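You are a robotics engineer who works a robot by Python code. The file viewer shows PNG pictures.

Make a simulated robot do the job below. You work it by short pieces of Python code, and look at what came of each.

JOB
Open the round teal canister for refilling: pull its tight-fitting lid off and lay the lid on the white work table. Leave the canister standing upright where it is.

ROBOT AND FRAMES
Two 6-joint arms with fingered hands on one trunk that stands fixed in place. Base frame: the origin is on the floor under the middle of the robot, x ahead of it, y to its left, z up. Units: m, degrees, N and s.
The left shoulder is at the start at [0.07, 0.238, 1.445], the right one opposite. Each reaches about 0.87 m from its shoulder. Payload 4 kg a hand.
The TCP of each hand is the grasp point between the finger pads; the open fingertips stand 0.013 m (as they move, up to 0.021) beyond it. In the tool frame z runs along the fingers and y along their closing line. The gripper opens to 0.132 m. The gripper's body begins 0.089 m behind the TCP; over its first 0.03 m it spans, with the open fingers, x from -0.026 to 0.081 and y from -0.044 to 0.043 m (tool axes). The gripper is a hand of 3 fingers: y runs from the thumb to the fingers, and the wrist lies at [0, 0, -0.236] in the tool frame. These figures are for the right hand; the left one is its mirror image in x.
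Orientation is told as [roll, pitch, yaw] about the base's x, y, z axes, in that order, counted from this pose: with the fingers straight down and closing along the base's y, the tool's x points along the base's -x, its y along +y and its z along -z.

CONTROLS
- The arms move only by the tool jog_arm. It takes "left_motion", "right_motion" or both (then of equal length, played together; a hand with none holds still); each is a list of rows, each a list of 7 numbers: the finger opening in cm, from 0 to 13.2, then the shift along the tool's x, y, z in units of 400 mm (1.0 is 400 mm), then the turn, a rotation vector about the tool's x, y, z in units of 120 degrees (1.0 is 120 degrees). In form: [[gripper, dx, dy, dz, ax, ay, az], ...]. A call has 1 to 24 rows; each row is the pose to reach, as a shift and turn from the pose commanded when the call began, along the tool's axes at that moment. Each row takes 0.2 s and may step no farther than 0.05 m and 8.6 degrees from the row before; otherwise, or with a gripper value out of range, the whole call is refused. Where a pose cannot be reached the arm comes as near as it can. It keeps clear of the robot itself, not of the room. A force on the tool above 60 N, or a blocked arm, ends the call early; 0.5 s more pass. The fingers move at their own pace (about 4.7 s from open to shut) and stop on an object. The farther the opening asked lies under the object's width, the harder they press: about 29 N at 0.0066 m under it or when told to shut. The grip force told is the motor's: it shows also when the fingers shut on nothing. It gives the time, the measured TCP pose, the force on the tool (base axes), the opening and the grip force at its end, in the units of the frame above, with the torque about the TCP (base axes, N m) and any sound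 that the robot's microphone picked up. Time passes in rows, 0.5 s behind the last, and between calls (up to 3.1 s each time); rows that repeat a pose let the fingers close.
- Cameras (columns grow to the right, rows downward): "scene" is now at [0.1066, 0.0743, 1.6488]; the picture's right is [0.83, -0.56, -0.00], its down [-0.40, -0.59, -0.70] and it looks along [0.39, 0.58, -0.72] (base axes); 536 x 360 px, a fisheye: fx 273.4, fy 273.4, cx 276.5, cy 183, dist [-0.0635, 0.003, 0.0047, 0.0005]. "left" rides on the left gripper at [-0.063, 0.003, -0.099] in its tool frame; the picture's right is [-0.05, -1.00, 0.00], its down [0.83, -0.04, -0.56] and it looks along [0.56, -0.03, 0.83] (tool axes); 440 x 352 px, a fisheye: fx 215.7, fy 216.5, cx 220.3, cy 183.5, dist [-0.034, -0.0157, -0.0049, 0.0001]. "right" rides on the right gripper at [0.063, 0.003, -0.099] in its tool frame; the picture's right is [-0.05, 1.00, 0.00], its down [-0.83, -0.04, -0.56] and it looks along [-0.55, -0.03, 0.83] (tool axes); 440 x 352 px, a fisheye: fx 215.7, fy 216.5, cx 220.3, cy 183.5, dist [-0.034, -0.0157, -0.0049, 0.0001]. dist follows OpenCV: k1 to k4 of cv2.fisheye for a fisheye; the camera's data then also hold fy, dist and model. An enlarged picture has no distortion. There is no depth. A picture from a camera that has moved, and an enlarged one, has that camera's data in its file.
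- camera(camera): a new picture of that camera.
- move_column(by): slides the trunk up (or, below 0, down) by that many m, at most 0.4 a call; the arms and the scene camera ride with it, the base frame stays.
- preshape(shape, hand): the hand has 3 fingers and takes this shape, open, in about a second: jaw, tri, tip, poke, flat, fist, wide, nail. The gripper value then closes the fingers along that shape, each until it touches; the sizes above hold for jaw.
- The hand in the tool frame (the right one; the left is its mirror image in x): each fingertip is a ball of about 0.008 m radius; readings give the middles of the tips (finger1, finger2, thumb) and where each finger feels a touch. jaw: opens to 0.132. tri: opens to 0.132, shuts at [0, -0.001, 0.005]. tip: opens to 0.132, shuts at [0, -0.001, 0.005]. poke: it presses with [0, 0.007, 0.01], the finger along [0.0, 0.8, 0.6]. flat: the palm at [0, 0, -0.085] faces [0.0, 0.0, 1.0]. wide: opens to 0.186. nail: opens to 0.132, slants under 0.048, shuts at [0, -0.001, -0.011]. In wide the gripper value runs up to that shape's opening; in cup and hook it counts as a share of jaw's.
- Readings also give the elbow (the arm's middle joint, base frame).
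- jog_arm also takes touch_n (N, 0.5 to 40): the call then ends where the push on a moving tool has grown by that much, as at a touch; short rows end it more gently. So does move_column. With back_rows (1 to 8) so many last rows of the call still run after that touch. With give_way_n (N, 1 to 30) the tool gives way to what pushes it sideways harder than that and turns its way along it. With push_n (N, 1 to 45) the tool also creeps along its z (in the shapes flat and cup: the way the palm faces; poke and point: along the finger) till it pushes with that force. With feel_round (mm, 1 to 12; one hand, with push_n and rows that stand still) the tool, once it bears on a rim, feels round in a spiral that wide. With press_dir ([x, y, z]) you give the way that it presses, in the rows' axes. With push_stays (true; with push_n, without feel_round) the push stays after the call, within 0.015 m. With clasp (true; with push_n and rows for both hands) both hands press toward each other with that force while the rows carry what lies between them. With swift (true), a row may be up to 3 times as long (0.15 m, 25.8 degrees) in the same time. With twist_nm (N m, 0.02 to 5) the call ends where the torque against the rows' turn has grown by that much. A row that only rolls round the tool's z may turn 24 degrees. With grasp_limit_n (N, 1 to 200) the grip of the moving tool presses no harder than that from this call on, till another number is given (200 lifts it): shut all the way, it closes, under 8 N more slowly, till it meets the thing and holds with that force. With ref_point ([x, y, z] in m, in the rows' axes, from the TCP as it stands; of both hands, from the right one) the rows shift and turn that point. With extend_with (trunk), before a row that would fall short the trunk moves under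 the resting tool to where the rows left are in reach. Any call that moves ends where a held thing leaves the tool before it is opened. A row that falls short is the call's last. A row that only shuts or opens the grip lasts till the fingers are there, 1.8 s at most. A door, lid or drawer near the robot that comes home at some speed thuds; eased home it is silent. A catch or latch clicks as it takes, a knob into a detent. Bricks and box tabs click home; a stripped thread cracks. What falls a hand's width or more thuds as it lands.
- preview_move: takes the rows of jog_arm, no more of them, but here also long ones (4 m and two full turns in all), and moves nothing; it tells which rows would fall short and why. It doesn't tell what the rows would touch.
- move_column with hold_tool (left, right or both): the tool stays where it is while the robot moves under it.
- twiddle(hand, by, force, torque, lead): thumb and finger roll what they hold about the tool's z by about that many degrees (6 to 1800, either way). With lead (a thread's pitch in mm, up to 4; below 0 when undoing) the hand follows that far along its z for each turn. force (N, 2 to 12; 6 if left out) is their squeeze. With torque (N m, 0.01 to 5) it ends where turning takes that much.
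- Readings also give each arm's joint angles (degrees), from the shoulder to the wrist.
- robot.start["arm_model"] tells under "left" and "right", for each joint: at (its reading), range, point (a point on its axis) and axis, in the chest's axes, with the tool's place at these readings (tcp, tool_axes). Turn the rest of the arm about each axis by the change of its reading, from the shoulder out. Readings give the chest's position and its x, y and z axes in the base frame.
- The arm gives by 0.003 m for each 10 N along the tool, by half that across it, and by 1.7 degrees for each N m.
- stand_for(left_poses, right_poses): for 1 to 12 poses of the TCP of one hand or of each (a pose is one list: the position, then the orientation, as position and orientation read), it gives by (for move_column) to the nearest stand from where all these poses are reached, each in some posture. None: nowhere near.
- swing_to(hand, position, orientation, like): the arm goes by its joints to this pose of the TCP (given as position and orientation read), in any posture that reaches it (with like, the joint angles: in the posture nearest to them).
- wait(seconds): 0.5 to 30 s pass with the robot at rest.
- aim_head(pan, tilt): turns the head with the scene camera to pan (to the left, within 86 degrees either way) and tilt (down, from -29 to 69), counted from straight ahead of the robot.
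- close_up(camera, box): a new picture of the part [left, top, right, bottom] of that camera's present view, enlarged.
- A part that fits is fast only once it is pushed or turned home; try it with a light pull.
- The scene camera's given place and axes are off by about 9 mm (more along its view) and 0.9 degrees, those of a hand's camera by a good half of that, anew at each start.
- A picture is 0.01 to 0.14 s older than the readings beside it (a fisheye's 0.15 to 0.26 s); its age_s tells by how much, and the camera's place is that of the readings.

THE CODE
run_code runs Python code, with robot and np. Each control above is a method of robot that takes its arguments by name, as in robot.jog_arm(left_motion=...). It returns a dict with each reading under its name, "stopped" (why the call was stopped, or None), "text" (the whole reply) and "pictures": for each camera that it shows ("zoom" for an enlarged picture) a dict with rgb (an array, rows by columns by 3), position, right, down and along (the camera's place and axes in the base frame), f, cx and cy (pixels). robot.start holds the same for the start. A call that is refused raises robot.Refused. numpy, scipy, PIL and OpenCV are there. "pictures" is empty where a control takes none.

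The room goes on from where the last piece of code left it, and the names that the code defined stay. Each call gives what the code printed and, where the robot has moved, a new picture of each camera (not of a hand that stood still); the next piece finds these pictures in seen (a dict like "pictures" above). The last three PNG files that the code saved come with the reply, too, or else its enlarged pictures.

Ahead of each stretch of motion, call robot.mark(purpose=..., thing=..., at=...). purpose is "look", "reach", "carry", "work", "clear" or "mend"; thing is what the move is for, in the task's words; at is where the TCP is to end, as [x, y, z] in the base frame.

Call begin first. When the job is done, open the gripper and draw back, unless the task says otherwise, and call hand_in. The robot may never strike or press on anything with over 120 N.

Request:
begin()

```text
The code runs in /workdir/runs/start0.
clock: 0.0
left_position: [0.6571, 0.237, 1.1579]
left_orientation: [0.1, 0.0, 0.1]
left_wrist_force: [-0.4, 0.0, -0.5]
left_moment: [0.01, 0.0, 0.02]
left_grip_width: 0.132
left_grip_force: 0.1
left_shape: jaw
left_fingertips: [[-0.0119, 0.0734, 0.0049], [0.0114, 0.0733, 0.0047], [0.0004, -0.0752, 0.0039]]
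left_joint angles: [56.3, 0.0, 0.0, 58.8, 0.0, -114.9, 90.1]
left_elbow: [0.3536, 0.2421, 1.29]
right_position: [0.6566, -0.2372, 1.1609]
right_orientation: [-0.1, 0.0, 0.0]
right_wrist_force: [-0.1, -0.3, 0.0]
right_moment: [-0.01, 0.0, 0.03]
right_grip_width: 0.1322
right_grip_force: 0.0
right_shape: jaw
right_fingertips: [[0.0128, 0.0738, 0.0047], [-0.0124, 0.0736, 0.0048], [-0.0003, -0.0752, 0.004]]
right_joint angles: [56.4, 0.0, 0.0, 58.8, 0.0, -115.0, -90.0]
right_elbow: [0.3515, -0.2362, 1.2933]
trunk travel left (down, up): [-0.89, 0.05]
chest position: [0.0063, 0.0, 1.4445]
chest axes: [[1.0, 0.0, -0.0039], [0.0, 1.0, 0.0], [0.0039, 0.0, 1.0]]
head pan, tilt: [55.9, 45.7]
at 0 s; pictures: scene, right, left
```

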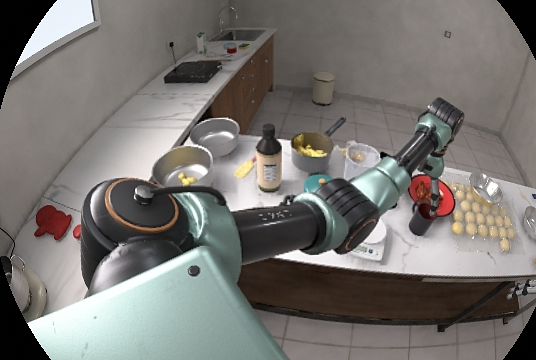

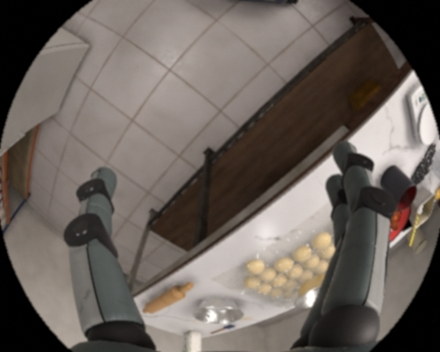

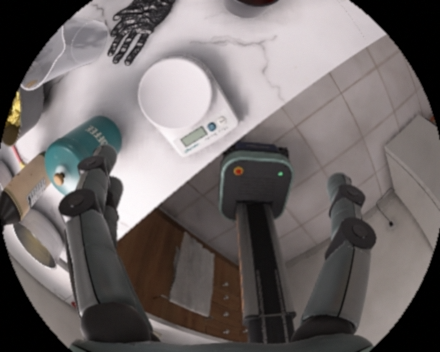

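```python
s=robot.start
print({k:v for k,v in s.items() if k not in('pictures','text')})
for k,p in s['pictures'].items():
    print(k,{a:b for a,b in p.items() if a!='rgb'})
from PIL import Image
for k,p in s['pictures'].items():
    Image.fromarray(p['rgb']).resize((p['rgb'].shape[1]*3,p['rgb'].shape[0]*3),Image.LANCZOS).save(k+'.png')
```

```text
{'stopped': None, 'clock': 0.0, 'left_position': [0.6571, 0.237, 1.1579], 'left_orientation': [0.1, 0.0, 0.1], 'left_wrist_force': [-0.4, 0.0, -0.5], 'left_moment': [0.01, 0.0, 0.02], 'left_grip_width': 0.132, 'left_grip_force': 0.1, 'left_shape': 'jaw', 'left_fingertips': [[-0.0119, 0.0734, 0.0049], [0.0114, 0.0733, 0.0047], [0.0004, -0.0752, 0.0039]], 'left_joint angles': [56.3, 0.0, 0.0, 58.8, 0.0, -114.9, 90.1], 'left_elbow': [0.3536, 0.2421, 1.29], 'right_position': [0.6566, -0.2372, 1.1609], 'right_orientation': [-0.1, 0.0, 0.0], 'right_wrist_force': [-0.1, -0.3, 0.0], 'right_moment': [-0.01, 0.0, 0.03], 'right_grip_width': 0.1322, 'right_grip_force': 0.0, 'right_shape': 'jaw', 'right_fingertips': [[0.0128, 0.0738, 0.0047], [-0.0124, 0.0736, 0.0048], [-0.0003, -0.0752, 0.004]], 'right_joint angles': [56.4, 0.0, 0.0, 58.8, 0.0, -115.0, -90.0], 'right_elbow': [0.3515, -0.2362, 1.2933], 'trunk travel left (down, up)': [-0.89, 0.05], 'chest position': [0.0063, 0.0, 1.4445], 'chest axes': [[1.0, 0.0, -0.0039], [0.0, 1.0, 0.0], [0.0039, 0.0, 1.0]], 'head pan, tilt': [55.9, 45.7], 'arm_model': {'left': {'at': [56.3, 0.02, 0.0, 58.8, 0.04, -114.93, 90.09], 'range': [[-66.0, 170.0], [-23.0, 147.0], [0.0, 0.0], [2.0, 144.0], [-164.0, 164.0], [-115.0, 115.0], [-172.0, 172.0]], 'point': [[0.0644, 0.1678, 0.0007], [0.0644, 0.2376, 0.0007], [0.1446, 0.2377, -0.0523], [0.3483, 0.2377, -0.1512], [0.4523, 0.2378, -0.135], [0.6462, 0.2378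, -0.0433], [0.6466, 0.2378, -0.0983]], 'axis': [[0.0, -1.0, 0.0], [0.5516, 0.0, 0.8341], [0.0, 0.0, 0.0], [0.0003, -1.0, -0.0002], [-0.9039, -0.0002, -0.4277], [0.0, -1.0, 0.0004], [-0.0069, 0.0004, 1.0]], 'slides': [False, False, False, False, False, False, False], 'tcp': [0.6479, 0.2377, -0.2796], 'tool_axes': [[-1.0, -0.0015, -0.0069], [-0.0015, 1.0, -0.0004], [0.0069, -0.0004, -1.0]]}, 'right': {'at': [56.39, 0.01, 0.0, 58.8, 0.0, -115.04, -89.99], 'range': [[-66.0, 170.0], [-23.0, 147.0], [0.0, 0.0], [2.0, 144.0], [-164.0, 164.0], [-115.0, 115.0], [-172.0, 172.0]], 'point': [[0.0644, -0.1679, 0.0007], [0.0644, -0.2377, 0.0007], [0.1447, -0.2377, -0.0522], [0.3485, -0.2377, -0.1507], [0.4526, -0.2378, -0.1344], [0.6463, -0.2378, -0.0423], [0.6467, -0.2378, -0.0973]], 'axis': [[0.0, -1.0, 0.0], [-0.5503, 0.0, -0.835], [0.0, 0.0, 0.0], [-0.0001, -1.0, 0.0], [0.9032, -0.0001, 0.4292], [-0.0001, -1.0, 0.0], [0.0067, 0.0, -1.0]], 'slides': [False, False, False, False, False, False, False], 'tcp': [0.6479, -0.2378, -0.2787], 'tool_axes': [[-1.0, 0.0002, -0.0067], [0.0002, 1.0, 0.0], [0.0067, 0.0, -1.0]]}}}
scene {'position': array([0.1066, 0.0743, 1.6488]), 'right': array([ 0.8284, -0.5602, -0.0032]), 'down': array([-0.4039, -0.5933, -0.6963]), 'along': array([ 0.3882,  0.5781, -0.7177]), 'f': 273.4, 'cx': 276.5, 'cy': 183.0, 'fy': 273.4, 'dist': array([-0.0635,  0.003 ,  0.0047,  0.0005]), 'model': 'fisheye', 'age_s': 0.221}
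right {'position': array([ 0.5919, -0.2343,  1.2601]), 'right': array([5.320e-02, 9.985e-01, 3.000e-04]), 'down': array([ 0.832 , -0.0444,  0.553 ]), 'along': array([ 0.5522, -0.0292, -0.8332]), 'f': 215.7, 'cx': 220.3, 'cy': 183.5, 'fy': 216.5, 'dist': array([-0.034 , -0.0157, -0.0049,  0.0001]), 'model': 'fisheye', 'age_s': 0.188}
left {'position': array([0.7199, 0.2416, 1.2571]), 'right': array([ 0.0536, -0.9986,  0.0011]), 'down': array([-0.8309, -0.0439,  0.5548]), 'along': array([-0.5539, -0.0307, -0.8321]), 'f': 215.7, 'cx': 220.3, 'cy': 183.5, 'fy': 216.5, 'dist': array([-0.034 , -0.0157, -0.0049,  0.0001]), 'model': 'fisheye', 'age_s': 0.25}
at 0 s; pictures: scene.png, right.png, left.png
```

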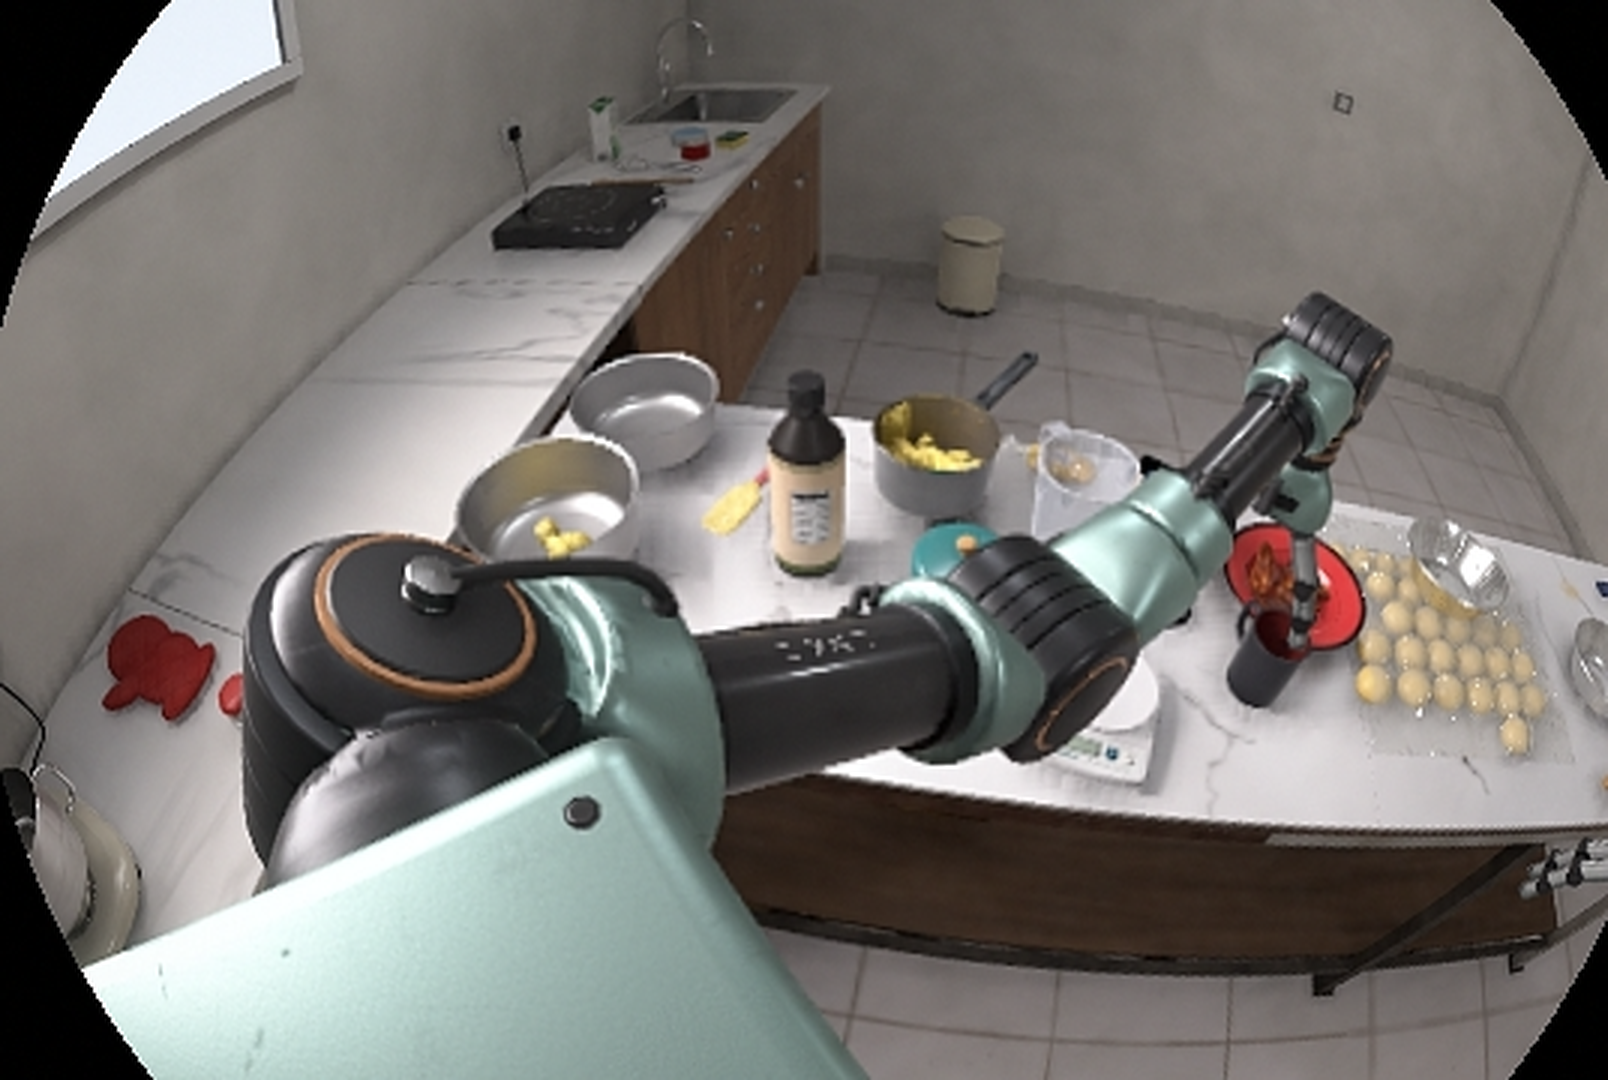

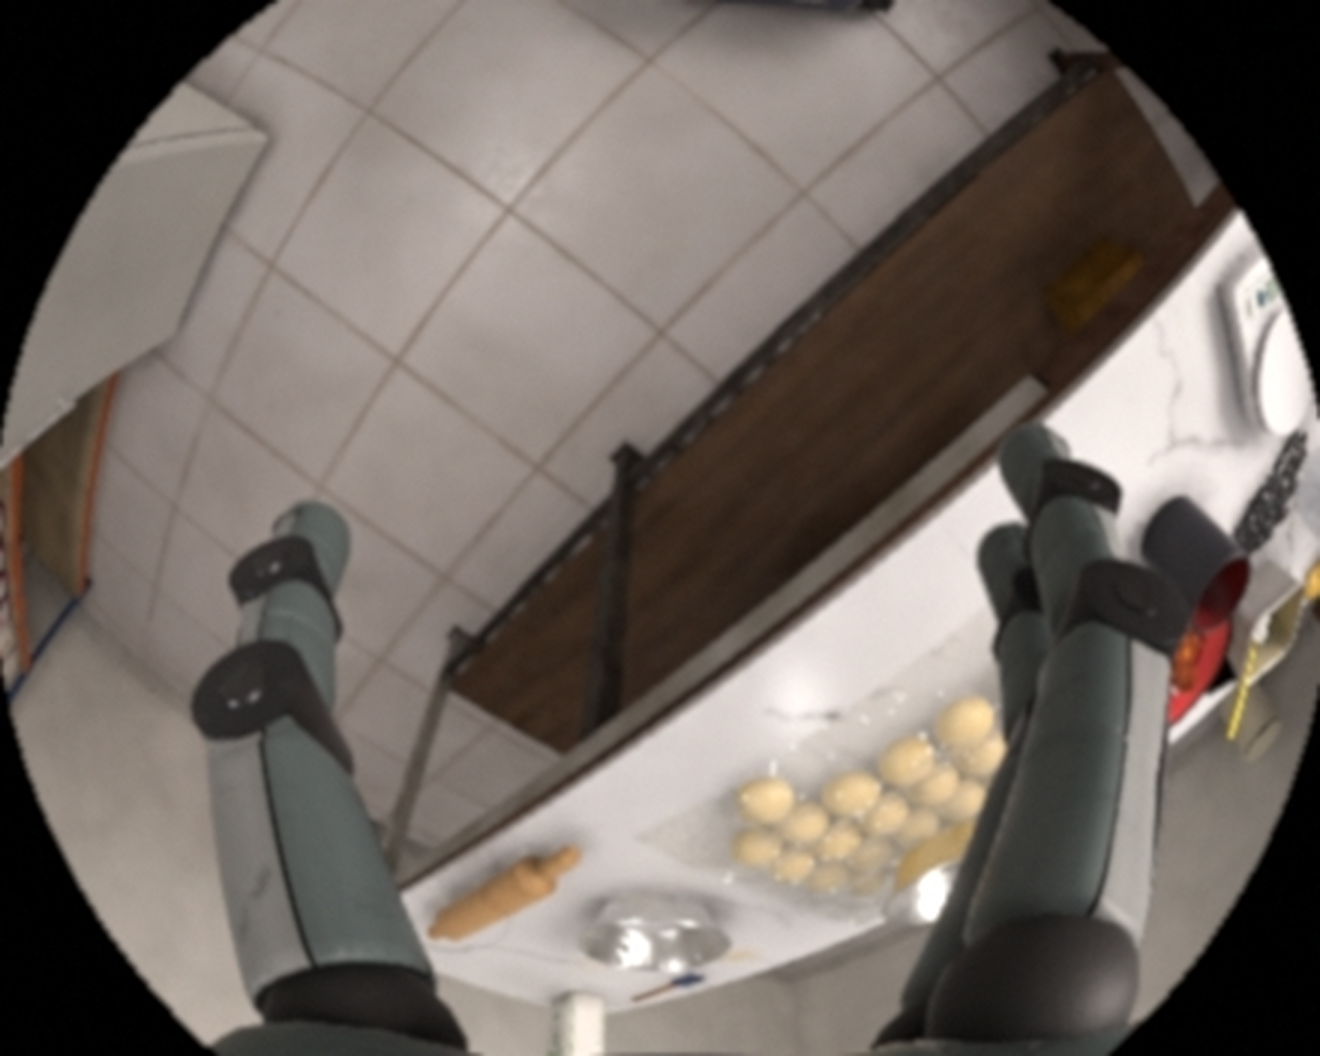

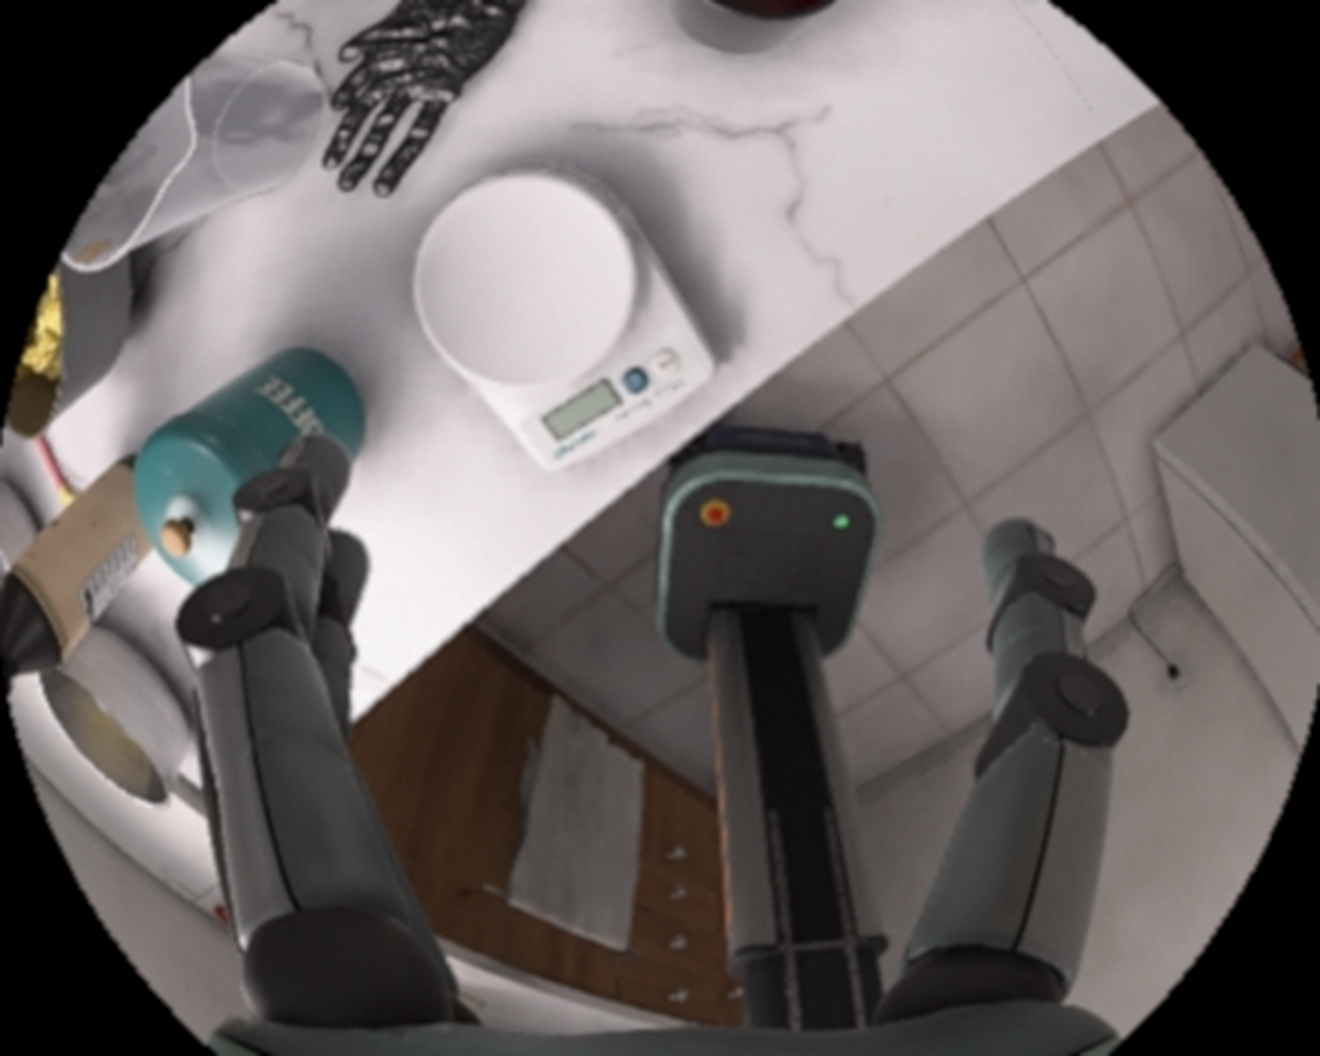

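```python
import cv2
from scipy.spatial.transform import Rotation as Rot
def ray(p,u,v):
    if p.get('model')=='fisheye':
        K=np.array([[p['f'],0,p['cx']],[0,p.get('fy',p['f']),p['cy']],[0,0,1]])
        x=(u-p['cx'])/p['f']; y=(v-p['cy'])/p.get('fy',p['f'])
        td=np.hypot(x,y); t=td; k=p['dist']
        for i in range(30):
            f=t*(1+k[0]*t**2+k[1]*t**4+k[2]*t**6+k[3]*t**8)-td
            t-=f/(1+3*k[0]*t**2+5*k[1]*t**4+7*k[2]*t**6+9*k[3]*t**8)
        c=np.array([np.sin(t)*x/td,np.sin(t)*y/td,np.cos(t)])
    else:
        c=np.array([(u-p['cx'])/p['f'],(v-p['cy'])/p.get('fy',p['f']),1.])
    d=c[0]*np.array(p['right'])+c[1]*np.array(p['down'])+c[2]*np.array(p['along'])
    return np.array(p['position']),d/np.linalg.norm(d)
def proj(p,X):
    d=np.array(X)-p['position']; c=np.array([d@p['right'],d@p['down'],d@p['along']])
    if p.get('model')=='fisheye':
        r=np.hypot(c[0],c[1]); t=np.arctan2(r,c[2]); k=p['dist']
        td=t*(1+k[0]*t**2+k[1]*t**4+k[2]*t**6+k[3]*t**8)
        return np.array([p['cx']+p['f']*td*c[0]/r,p['cy']+p.get('fy',p['f'])*td*c[1]/r])
    return np.array([p['cx']+p['f']*c[0]/c[2],p['cy']+p.get('fy',p['f'])*c[1]/c[2]])
def tri(rs):
    A=np.zeros((3,3));b=np.zeros(3)
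    for o,d in rs:
        M=np.eye(3)-np.outer(d,d);A+=M;b+=M@o
    X=np.linalg.solve(A,b)
    return X,[np.linalg.norm(np.cross(X-o,d)) for o,d in rs]
def onz(r,z):
    o,d=r;return o+d*(z-o[2])/d[2]
P0=s['pictures']
z1=robot.close_up(camera='scene',box=[270,140,360,230])['pictures']['zoom']
z2=robot.close_up(camera='left',box=[30,100,140,210])['pictures']['zoom']
z3=robot.close_up(camera='scene',box=[330,195,420,285])['pictures']['zoom']
for z in (z1,z2,z3): print(z['rgb'].shape,{a:b for a,b in z.items() if a!='rgb'})
print(tri([ray(P0['scene'],966/3-.33,543/3-.33),ray(P0['left'],177/3-.33,540/3-.33)]))
```

```text
(536, 536, 3) {'position': array([0.1066, 0.0743, 1.6488]), 'right': array([ 0.8284, -0.5602, -0.0032]), 'down': array([-0.4039, -0.5933, -0.6963]), 'along': array([ 0.3882,  0.5781, -0.7177]), 'f': 1549.3, 'cx': 37.8, 'cy': 255.3, 'age_s': 0.221}
(440, 440, 3) {'position': array([0.7199, 0.2416, 1.2571]), 'right': array([ 0.0536, -0.9986,  0.0011]), 'down': array([-0.8309, -0.0439,  0.5548]), 'along': array([-0.5539, -0.0307, -0.8321]), 'f': 398.6, 'cx': 597.4, 'cy': 313.5, 'age_s': 0.25}
(536, 536, 3) {'position': array([0.1066, 0.0743, 1.6488]), 'right': array([ 0.8284, -0.5602, -0.0032]), 'down': array([-0.4039, -0.5933, -0.6963]), 'along': array([ 0.3882,  0.5781, -0.7177]), 'f': 1229.4, 'cx': -244.5, 'cy': -36.8, 'age_s': 0.221}
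(array([0.56338165, 0.49481507, 1.03245279]), [np.float64(0.002726016246273825), np.float64(0.0027260162462736815)])
at 0 s; pictures: 002_zoom.png, 003_zoom.png, 004_zoom.png
```

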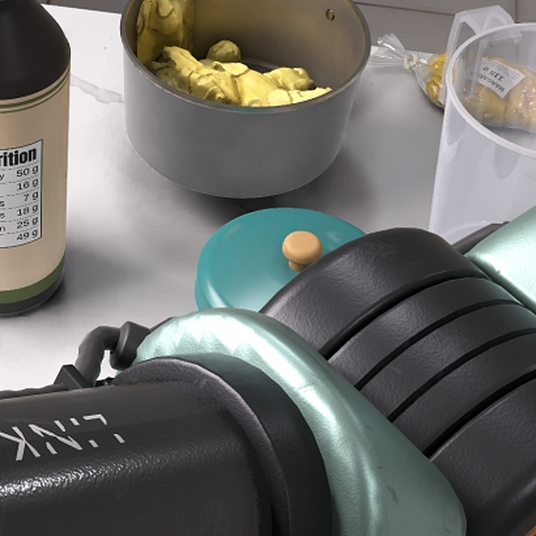

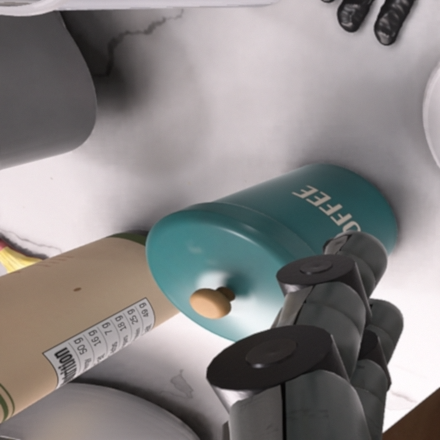

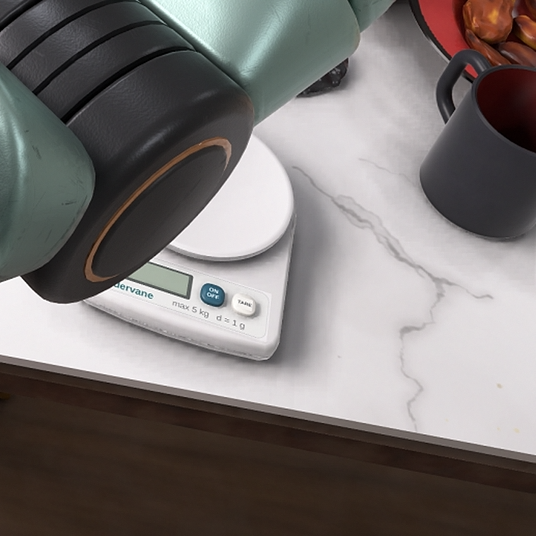

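```python
z4=robot.close_up(camera='left',box=[170,10,320,160])['pictures']['zoom']
print({a:b for a,b in z4.items() if a!='rgb'})
print('knob',tri([ray(z1,302,246),ray(z2,209,303)]))
z5=robot.close_up(camera='right',box=[350,70,440,210])['pictures']['zoom']
print(z5['rgb'].shape,{a:b for a,b in z5.items() if a!='rgb'})
```

```text
{'position': array([0.7199, 0.2416, 1.2571]), 'right': array([ 0.0536, -0.9986,  0.0011]), 'down': array([-0.8309, -0.0439,  0.5548]), 'along': array([-0.5539, -0.0307, -0.8321]), 'f': 377.4, 'cx': 143.0, 'cy': 481.2, 'age_s': 0.25}
knob (array([0.56496969, 0.49276527, 1.03258577]), [np.float64(0.0008971801607280141), np.float64(0.0008971801607280739)])
(440, 440, 3) {'position': array([ 0.5919, -0.2343,  1.2601]), 'right': array([5.320e-02, 9.985e-01, 3.000e-04]), 'down': array([ 0.832 , -0.0444,  0.553 ]), 'along': array([ 0.5522, -0.0292, -0.8332]), 'f': 184.6, 'cx': 44.0, 'cy': 395.7, 'age_s': 0.188}
at 0 s; pictures: 005_zoom.png, 006_zoom.png
```

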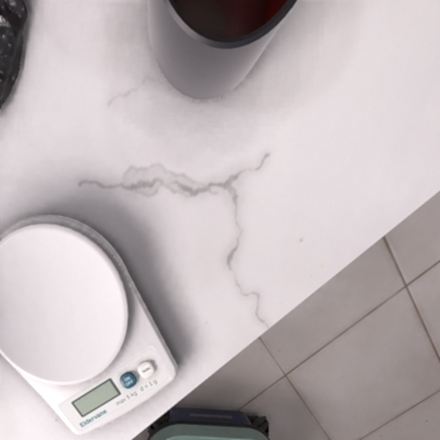

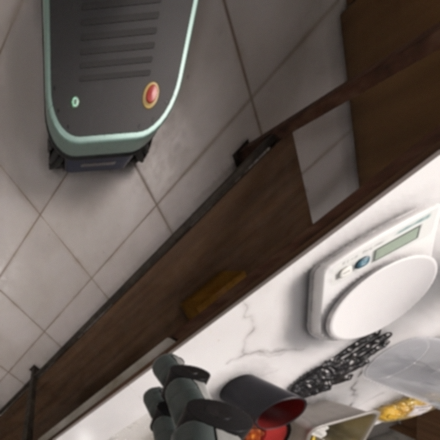

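```python
print(tri([ray(z3,490,297),ray(z4,269,154)]))
print(tri([ray(z3,294,167),ray(z4,80,183)]))
print(tri([ray(z3,441,285),ray(z4,229,184)]))
print(tri([ray(z3,499,385),ray(z4,301,240)]))
print('btn',tri([ray(z3,212,293),ray(z4,128,380),ray(z5,362,263)]))
def projN(p,X):
    d=X-p['position']; c=np.stack([d@p['right'],d@p['down'],d@p['along']],-1)
    if p.get('model')=='fisheye':
        r=np.hypot(c[...,0],c[...,1]); t=np.arctan2(r,c[...,2]); k=p['dist']
        td=t*(1+k[0]*t**2+k[1]*t**4+k[2]*t**6+k[3]*t**8)
        return np.stack([p['cx']+p['f']*td*c[...,0]/r,p['cy']+p.get('fy',p['f'])*td*c[...,1]/r],-1)
    return np.stack([p['cx']+p['f']*c[...,0]/c[...,2],p['cy']+p.get('fy',p['f'])*c[...,1]/c[...,2]],-1)
def topdown(p,z,name,xr=(0.0,1.1),yr=(-0.1,1.0),sc=900):
    xs=np.arange(xr[1],xr[0],-1/sc); ys=np.arange(yr[1],yr[0],-1/sc)
    X,Y=np.meshgrid(xs,ys,indexing='ij')
    uv=projN(p,np.stack([X,Y,np.full_like(X,z)],-1)).astype(np.float32)
    im=cv2.remap(np.ascontiguousarray(p['rgb']),uv[...,0],uv[...,1],cv2.INTER_CUBIC)
    for x in np.arange(np.ceil(xr[0]*10)/10,xr[1],0.1):
        r=int((xr[1]-x)*sc); cv2.line(im,(0,r),(im.shape[1],r),(0,160,255),1); cv2.putText(im,'x%.1f'%x,(2,r-2),0,0.45,(255,0,0),1)
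    for y in np.arange(np.ceil(yr[0]*10)/10,yr[1],0.1):
        c=int((yr[1]-y)*sc); cv2.line(im,(c,0),(c,im.shape[0]),(0,160,255),1); cv2.putText(im,'y%.1f'%y,(c+2,12),0,0.45,(255,0,0),1)
    Image.fromarray(im).save(name)
topdown(P0['scene'],0.86,'td_scene.png'); topdown(P0['left'],0.86,'td_left.png')
```

```text
(array([0.7747233 , 0.14475143, 0.86443131]), [np.float64(0.0007219916309490529), np.float64(0.0007219916309488809)])
(array([0.74876885, 0.29425745, 0.8654273 ]), [np.float64(4.5077951531056255e-05), np.float64(4.5077951531075005e-05)])
(array([0.75523388, 0.17129445, 0.86254378]), [np.float64(0.000788706052466888), np.float64(0.0007887060524669236)])
(array([0.71963535, 0.10324333, 0.86620278]), [np.float64(0.00029306307446251854), np.float64(0.00029306307446256766)])
btn (array([0.59906689, 0.25071769, 0.90551502]), [np.float64(0.00894994741851703), np.float64(0.002127821638964263), np.float64(0.008878877625368488)])
at 0 s; pictures: td_scene.png, td_left.png
```

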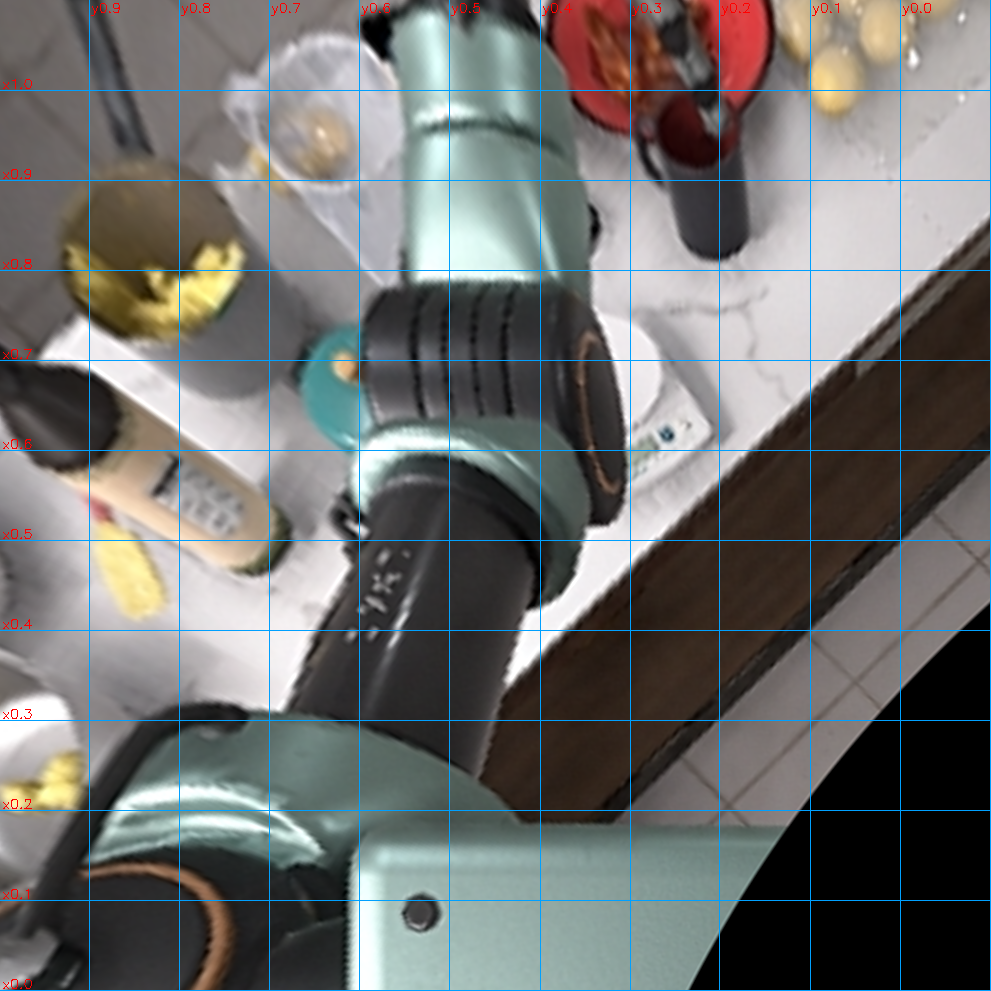

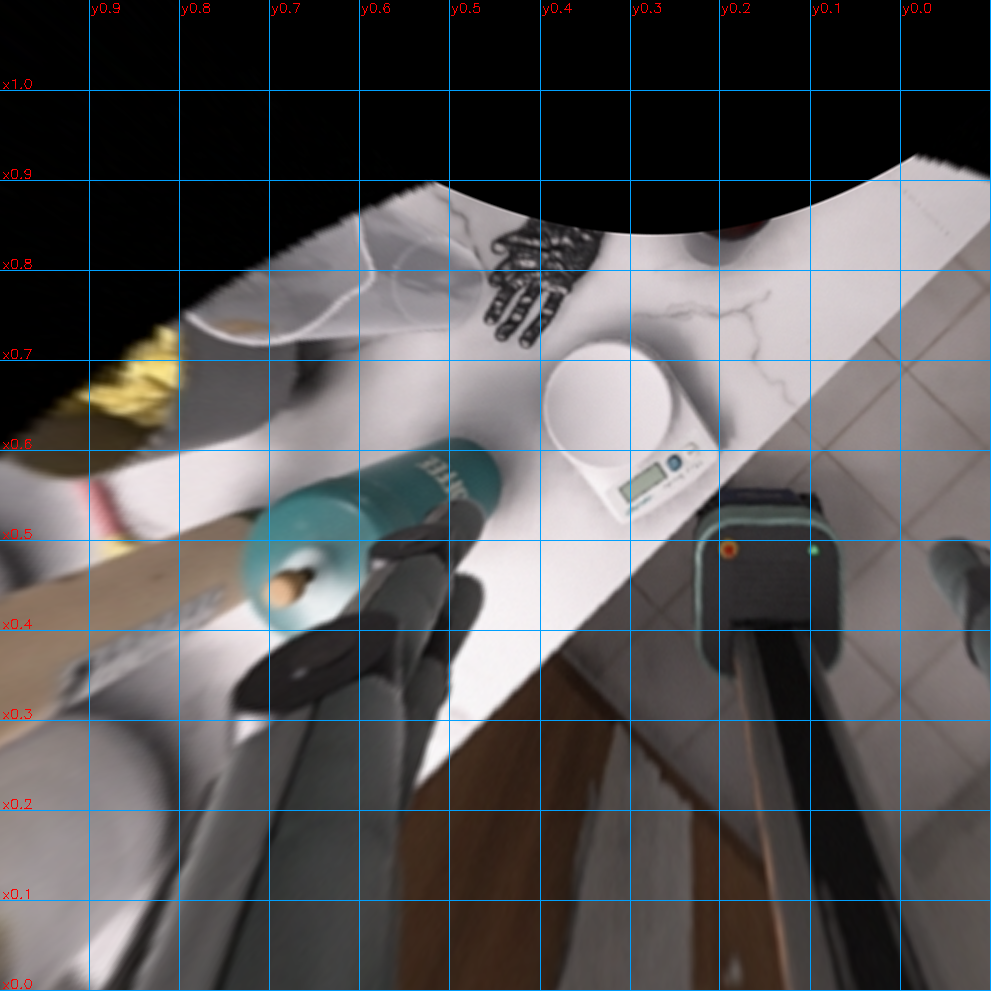

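```python
from scipy.optimize import least_squares
R0=np.diag([-1.,1,-1])
def Rof(o): return Rot.from_euler('xyz',o,degrees=True).as_matrix()@R0
def oof(R): return Rot.from_matrix(R@R0.T).as_euler('xyz',degrees=True)
AM=s['arm_model']
def fk(hand,q,chest=None,pts=False):
    m=AM[hand]; R=np.eye(3); t=np.zeros(3); P=[]
    for i in range(7):
        a=np.array(m['axis'][i]); p=np.array(m['point'][i]); P.append(R@p+t)
        if np.linalg.norm(a)<.5: continue
        Ri=Rot.from_rotvec(a/np.linalg.norm(a)*np.radians(q[i]-m['at'][i])).as_matrix()
        t=R@(p-Ri@p)+t; R=R@Ri
    C=np.array(s['chest axes']).T; c=np.array(s['chest position'])
    if chest is not None: c=np.array([c[0],c[1],chest])
    pos=C@(R@np.array(m['tcp'])+t)+c; Rt=C@R@np.array(m['tool_axes']).T
    if pts: return pos,Rt,[C@p+c for p in P]
    return pos,Rt
def ik(hand,pos,R,q0,chest=None):
    idx=[0,1,3,4,5,6]; rg=np.array(AM[hand]['range'])[idx]
    def full(x): q=np.zeros(7); q[idx]=x; return q
    def f(x):
        p,Rr=fk(hand,full(x),chest); return np.r_[p-pos,0.2*Rot.from_matrix(Rr@R.T).as_rotvec()]
    r=least_squares(f,np.clip(np.array(q0,float)[idx],rg[:,0]+.01,rg[:,1]-.01),bounds=(rg[:,0],rg[:,1]))
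    return full(r.x).round(1),round(float(np.linalg.norm(r.fun)),4)
print(fk('left',s['left_joint angles']))
for o in ([0,0,0],[90,0,0],[0,-90,60],[0,-90,90]):
    try: print(o,robot.stand_for(right_poses=[[0.565,0.47,0.95]+o])['text'])
    except Exception as e: print(e)
for yaw in (-45,0,30,60,90,120,180):
    print(yaw,ik('left',np.array([.565,.493,1.03]),Rof([0,0,yaw]),s['left_joint angles']),ik('left',np.array([.565,.493,1.11]),Rof([0,0,yaw]),s['left_joint angles']),ik('left',np.array([.41,.56,.90]),Rof([0,0,yaw]),s['left_joint angles']))
def circ(c,r,z,n=90):
    a=np.linspace(0,2*np.pi,n); return np.stack([c[0]+r*np.cos(a),c[1]+r*np.sin(a),np.full(n,z)],-1)
def overlay(p,curves,name,sc=2):
    im=cv2.resize(np.ascontiguousarray(p['rgb']),None,fx=sc,fy=sc,interpolation=cv2.INTER_CUBIC)
    for c in curves:
        uv=(projN(p,np.array(c))+.5)*sc-.5
        cv2.polylines(im,[np.round(uv*16).astype(np.int32)],False,(255,0,0),1,cv2.LINE_AA,4)
    Image.fromarray(im).save(name)
c=[.565,.493]
cs=[circ(c,.05,.865),circ(c,.052,1.008),circ(c,.052,.992),circ(c,.0105,1.031)]
overlay(z1,cs,'o1.png');overlay(z2,cs,'o2.png')
```

```text
(array([0.65323332, 0.2376258 , 1.16237356]), array([[-1.00002492e+00, -1.68182441e-03,  3.52353700e-03],
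       [-1.67892960e-03,  9.99999790e-01,  3.85620474e-05],
       [-3.52420044e-03,  4.29857259e-05, -1.00002528e+00]]))
[0, 0, 0] by: None
[90, 0, 0] by: None
[0, -90, 60] by: None
[0, -90, 90] by: None
-45 (array([ 37.6,  30. ,   0. ,  58.4,  23.7, -99.2,  29.6]), 0.0) (array([  41.2,   32.6,    0. ,   66.4,   25.6, -110.4,   31.7]), 0.0) (array([  5. ,  43.7,   0. ,  68. ,  44.5, -79.1,  29.7]), 0.0)
0 (array([ 37.5,  30. ,   0. ,  58.4,  23.7, -99.2,  74.6]), 0.0) (array([  41.2,   32.6,    0. ,   66.4,   25.6, -110.4,   76.7]), 0.0) (array([  5. ,  43.7,   0. ,  68. ,  44.6, -79.1,  74.7]), 0.0)
30 (array([ 37.5,  30. ,   0. ,  58.4,  23.7, -99.2, 104.6]), 0.0) (array([  41.2,   32.6,    0. ,   66.4,   25.6, -110.5,  106.7]), 0.0) (array([  5. ,  43.7,   0. ,  68. ,  44.6, -79.1, 104.7]), 0.0)
60 (array([ 37.5,  30. ,   0. ,  58.4,  23.7, -99.2, 134.6]), 0.0) (array([  41.2,   32.6,    0. ,   66.4,   25.6, -110.5,  136.7]), 0.0) (array([  5. ,  43.7,   0. ,  68. ,  44.5, -79.1, 134.7]), 0.0)
90 (array([ 37.5,  30. ,   0. ,  58.4,  23.7, -99.2, 164.6]), 0.0) (array([  41.2,   32.6,    0. ,   66.4,   25.6, -110.5,  166.7]), 0.0) (array([  5. ,  43.7,   0. ,  68. ,  44.5, -79.1, 164.7]), 0.0)
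120 (array([ 69.2,  28.5,   0. ,   2. ,  14.7, -81.2, 172. ]), 0.0464) (array([ 77.6,  29.3,   0. ,   2. ,   9.7, -91.4, 172. ]), 0.0569) (array([ 21.2,  40.9,   0. ,  42.4,  45.1, -80.7, 172. ]), 0.0461)
180 (array([ 55.3,  39.8,   0. ,   2. ,  60.2, -70.4, 172. ]), 0.1961) (array([ 67.2,  42.2,   0. ,   2. ,  45.5, -83.5, 172. ]), 0.2142) (array([ 32.8,  43.8,   0. ,   2. ,  76.1, -63.4, 172. ]), 0.1401)
at 0 s; pictures: scene, o1.png, o2.png
```

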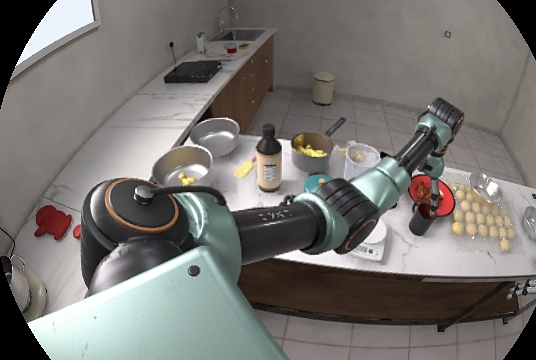

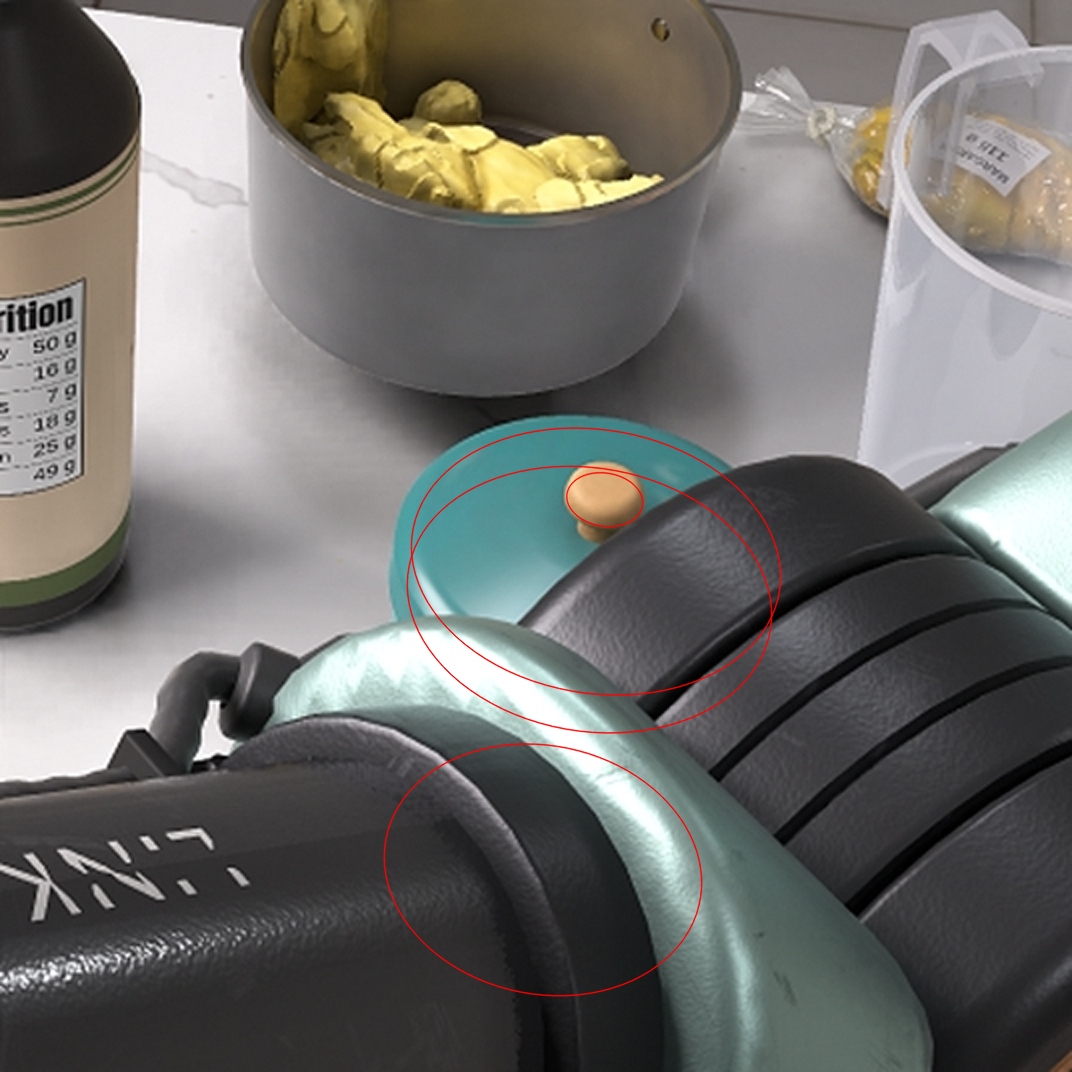

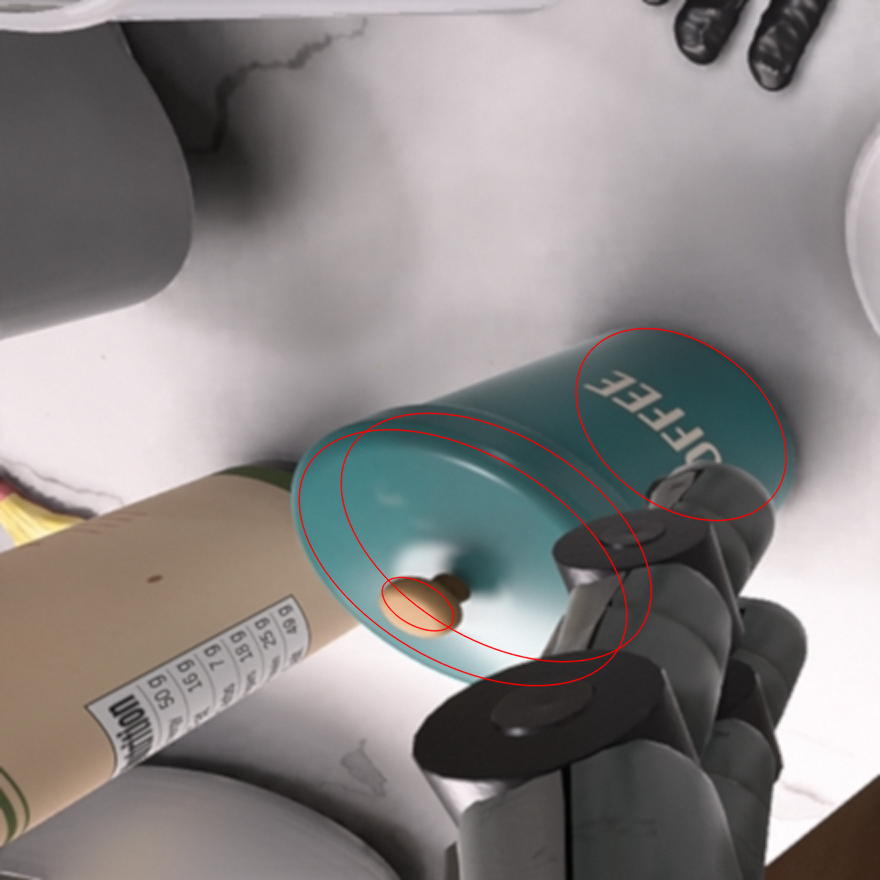

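```python
last=dict(s)
def upd(r,show=True):
    last.update({k:v for k,v in r.items() if k!='pictures'})
    if show: print(r['text'])
    return r
def pose(h): return np.array(last[h+'_position']),Rof(last[h+'_orientation'])
def rows_from(h,plist,base=None):
    p0,Rr=base if base is not None else pose(h); out=[]
    for g,p,R in plist:
        out.append([float(g)]+list(Rr.T@(np.array(p)-p0)/0.4)+list(np.degrees(Rot.from_matrix(Rr.T@R).as_rotvec())/120))
    return [[float(x) for x in r] for r in out]
def ease(n): 
    t=np.arange(1,n+1)/n; return 0.5-0.5*np.cos(np.pi*t)
def bez(P,t):
    P=[np.array(p,float) for p in P]
    while len(P)>1: P=[(1-t)*a+t*b for a,b in zip(P[:-1],P[1:])]
    return P[0]
def slerp(Ra,Rb,t): return Ra@Rot.from_rotvec(t*Rot.from_matrix(Ra.T@Rb).as_rotvec()).as_matrix()
def path(h,ctrl,R1,g0,g1,n,base=None):
    p0,Rr=base if base is not None else pose(h)
    return [(g0+(g1-g0)*min(1,(i+1)/(0.8*n)),bez([p0]+ctrl,t),slerp(Rr,R1,t)) for i,t in enumerate(ease(n))]
tgt=[0.565,0.493,1.072]
pl=path('left',[[0.60,0.42,1.14],[0.565,0.493,1.11],tgt],Rof([0,0,0]),13.2,5.0,18)
rows=rows_from('left',pl)
print(robot.preview_move(left_motion=rows)['text'])
robot.mark(purpose='reach',thing="canister's lid",at=tgt)
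r=upd(robot.jog_arm(left_motion=rows))
```

```text
left hand would fall short: row 3, 4, 5, 6, 7, 8 (row 3: joint 5 at its end (1 is at the shoulder); short by 0.009 m and 0.0 degrees; another posture of the arm reaches the last pose; with extend_with the robot looks for a place from which the rows are in reach)
left fingertips at the last pose, as now bent (base frame): [[0.575, 0.568, 1.069], [0.551, 0.568, 1.069], [0.563, 0.419, 1.07]]
clock: 1.2
left_position: [0.6488, 0.264, 1.1556]
left_orientation: [0.1, 0.1, 0.1]
left_wrist_force: [0.0, 0.1, -0.2]
left_moment: [-0.03, 0.02, 0.01]
left_grip_width: 0.1135
left_grip_force: 0.0
left_shape: jaw
left_fingertips: [[-0.0118, 0.0593, 0.0065], [0.0122, 0.0585, 0.0078], [-0.0001, -0.0581, 0.0059]]
left_joint angles: [54.5, 3.2, 0.0, 61.4, 2.1, -115.9, 88.4]
left_elbow: [0.3466, 0.2552, 1.2839]
left hand out of reach, approached as far as the arm can: row 3 (row 3: joint 5 at its end (1 is at the shoulder); short by 0.009 m and 0.0 degrees)
right_position: [0.6565, -0.2375, 1.1608]
right_orientation: [-0.1, 0.0, 0.0]
right_wrist_force: [-0.5, -0.4, -0.3]
right_moment: [0.02, -0.01, -0.01]
right_grip_width: 0.1322
right_grip_force: 0.0
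right_shape: jaw
right_fingertips: [[0.0128, 0.0738, 0.0047], [-0.0124, 0.0736, 0.0048], [-0.0003, -0.0752, 0.004]]
right_joint angles: [56.4, 0.0, 0.0, 58.8, 0.0, -115.1, -90.0]
right_elbow: [0.3515, -0.2362, 1.2933]
left joints allow a turn about the tool's z of: [260.0, -80.0]
trunk travel left (down, up): [-0.89, 0.05]
chest position: [0.0063, -0.0003, 1.4445]
chest axes: [[1.0, 0.0, -0.0039], [0.0, 1.0, 0.0002], [0.0039, -0.0002, 1.0]]
head pan, tilt: [55.9, 45.7]
at 1 s; pictures: scene, left
```

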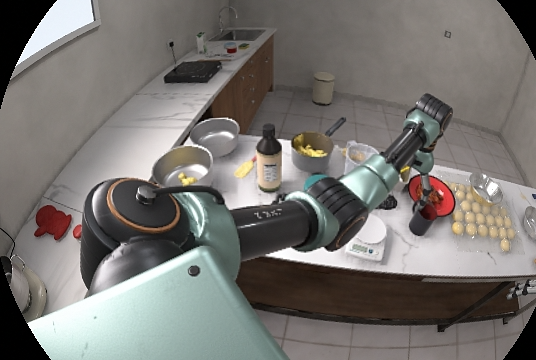

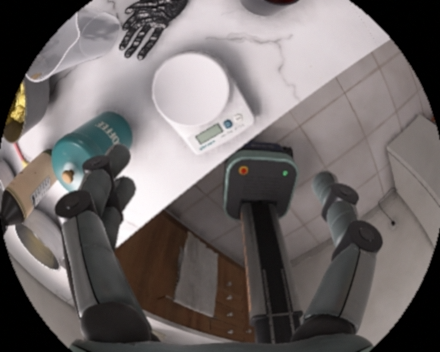

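```python
def go(**kw):
    pv=robot.preview_move(**{k:v for k,v in kw.items() if k.endswith('_motion')})['text']
    if 'fall short' in pv:
        print('NOT RUN:',pv); return None
    return upd(robot.jog_arm(**kw))
pl=path('left',[[0.635,0.36,1.115],[0.575,0.48,1.095],tgt],Rof([0,0,0]),10.0,5.0,15)
q=last['left_joint angles']
for g,p,R in pl:
    q,e=ik('left',p,R,q); print(p.round(3),q,e)
r=go(left_motion=rows_from('left',pl))
```

```text
[0.648 0.267 1.154] [  55.     3.3    0.    59.8    2.  -114.8   88.2] 0.0
[0.647 0.277 1.15 ] [  54.4    4.4    0.    60.     2.7 -114.6   87.6] 0.0
[0.644 0.292 1.145] [  53.4    6.2    0.    60.6    3.9 -114.2   86.7] 0.0
[0.639 0.313 1.137] [  52.1    8.7    0.    61.3    5.7 -113.7   85.5] 0.0
[0.631 0.338 1.129] [  50.5   11.7    0.    62.3    8.  -113.2   84.1] 0.0
[0.622 0.367 1.12 ] [  48.6   15.3    0.    63.1   10.8 -112.5   82.7] 0.0
[0.611 0.396 1.111] [  46.7   18.9    0.    63.8   13.8 -111.6   81.2] 0.0
[0.6   0.423 1.103] [  44.9   22.5    0.    64.2   16.7 -110.5   79.8] 0.0
[0.589 0.447 1.096] [  43.2   25.5    0.    64.2   19.4 -109.3   78.6] 0.0
[0.58  0.465 1.089] [  41.8   28.     0.    64.1   21.6 -108.1   77.6] 0.0
[0.574 0.478 1.083] [  40.7   29.7    0.    63.8   23.1 -107.1   76.8] 0.0
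[0.569 0.486 1.079] [  39.9   30.7    0.    63.6   24.1 -106.3   76.3] 0.0
[0.567 0.491 1.075] [  39.4   31.2    0.    63.4   24.6 -105.7   76.1] 0.0
[0.565 0.493 1.073] [  39.1   31.4    0.    63.3   24.8 -105.4   75.9] 0.0
[0.565 0.493 1.072] [  39.    31.5    0.    63.3   24.9 -105.3   75.9] 0.0
clock: 5.5
left_position: [0.5634, 0.4925, 1.072]
left_orientation: [0.0, 0.1, 0.1]
left_wrist_force: [0.1, -0.6, 0.2]
left_moment: [0.0, 0.01, -0.03]
left_grip_width: 0.0486
left_grip_force: 0.0
left_shape: jaw
left_fingertips: [[-0.0119, 0.0333, 0.0049], [0.0123, 0.0336, 0.005], [0.0005, -0.0338, 0.0043]]
left_joint angles: [38.1, 32.0, 0.0, 65.0, 25.8, -106.0, 76.6]
left_elbow: [0.2595, 0.4082, 1.2512]
right_position: [0.6553, -0.2366, 1.159]
right_orientation: [-0.2, 0.0, 0.0]
right_wrist_force: [-0.2, 0.2, 0.2]
right_moment: [-0.02, 0.01, -0.04]
right_grip_width: 0.1322
right_grip_force: 0.0
right_shape: jaw
right_fingertips: [[0.0128, 0.0738, 0.0047], [-0.0124, 0.0736, 0.0048], [-0.0003, -0.0752, 0.004]]
right_joint angles: [56.5, 0.0, 0.0, 58.6, 0.0, -115.0, -90.0]
right_elbow: [0.3515, -0.2362, 1.2933]
left joints allow a turn about the tool's z of: [240.0, -90.0]
trunk travel left (down, up): [-0.89, 0.05]
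chest position: [0.0041, 0.0014, 1.4441]
chest axes: [[1.0, 0.0, -0.0034], [0.0, 1.0, -0.0008], [0.0034, 0.0008, 1.0]]
head pan, tilt: [55.9, 45.7]
at 6 s; pictures: scene, left
```

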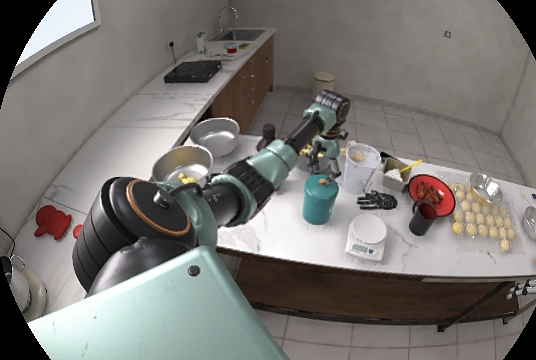

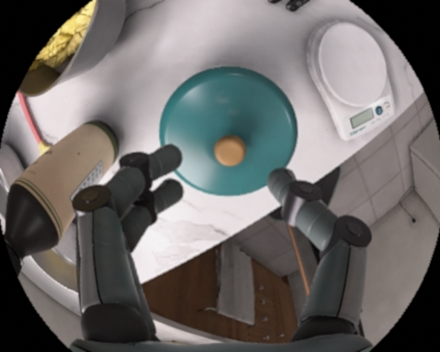

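```python
P1=dict(seen)
a1=robot.close_up(camera='scene',box=[280,150,360,230])['pictures']['zoom']
a2=robot.close_up(camera='left',box=[145,55,310,220])['pictures']['zoom']
cs=[circ(c,.054,.865),circ(c,.056,1.008),circ(c,.056,.992),circ(c,.0105,1.031)]
def tips(h):
    p,R=pose(h); return [p+R@np.array(t) for t in last[h+'_fingertips']]
cs+=[circ(t,.008,t[2]) for t in tips('left')]
overlay(a1,cs,'o1.png');overlay(a2,cs,'o2.png')
topdown(P1['scene'],0.865,'td_scene.png')
```

```text
at 6 s; pictures: o1.png, o2.png, td_scene.png
```

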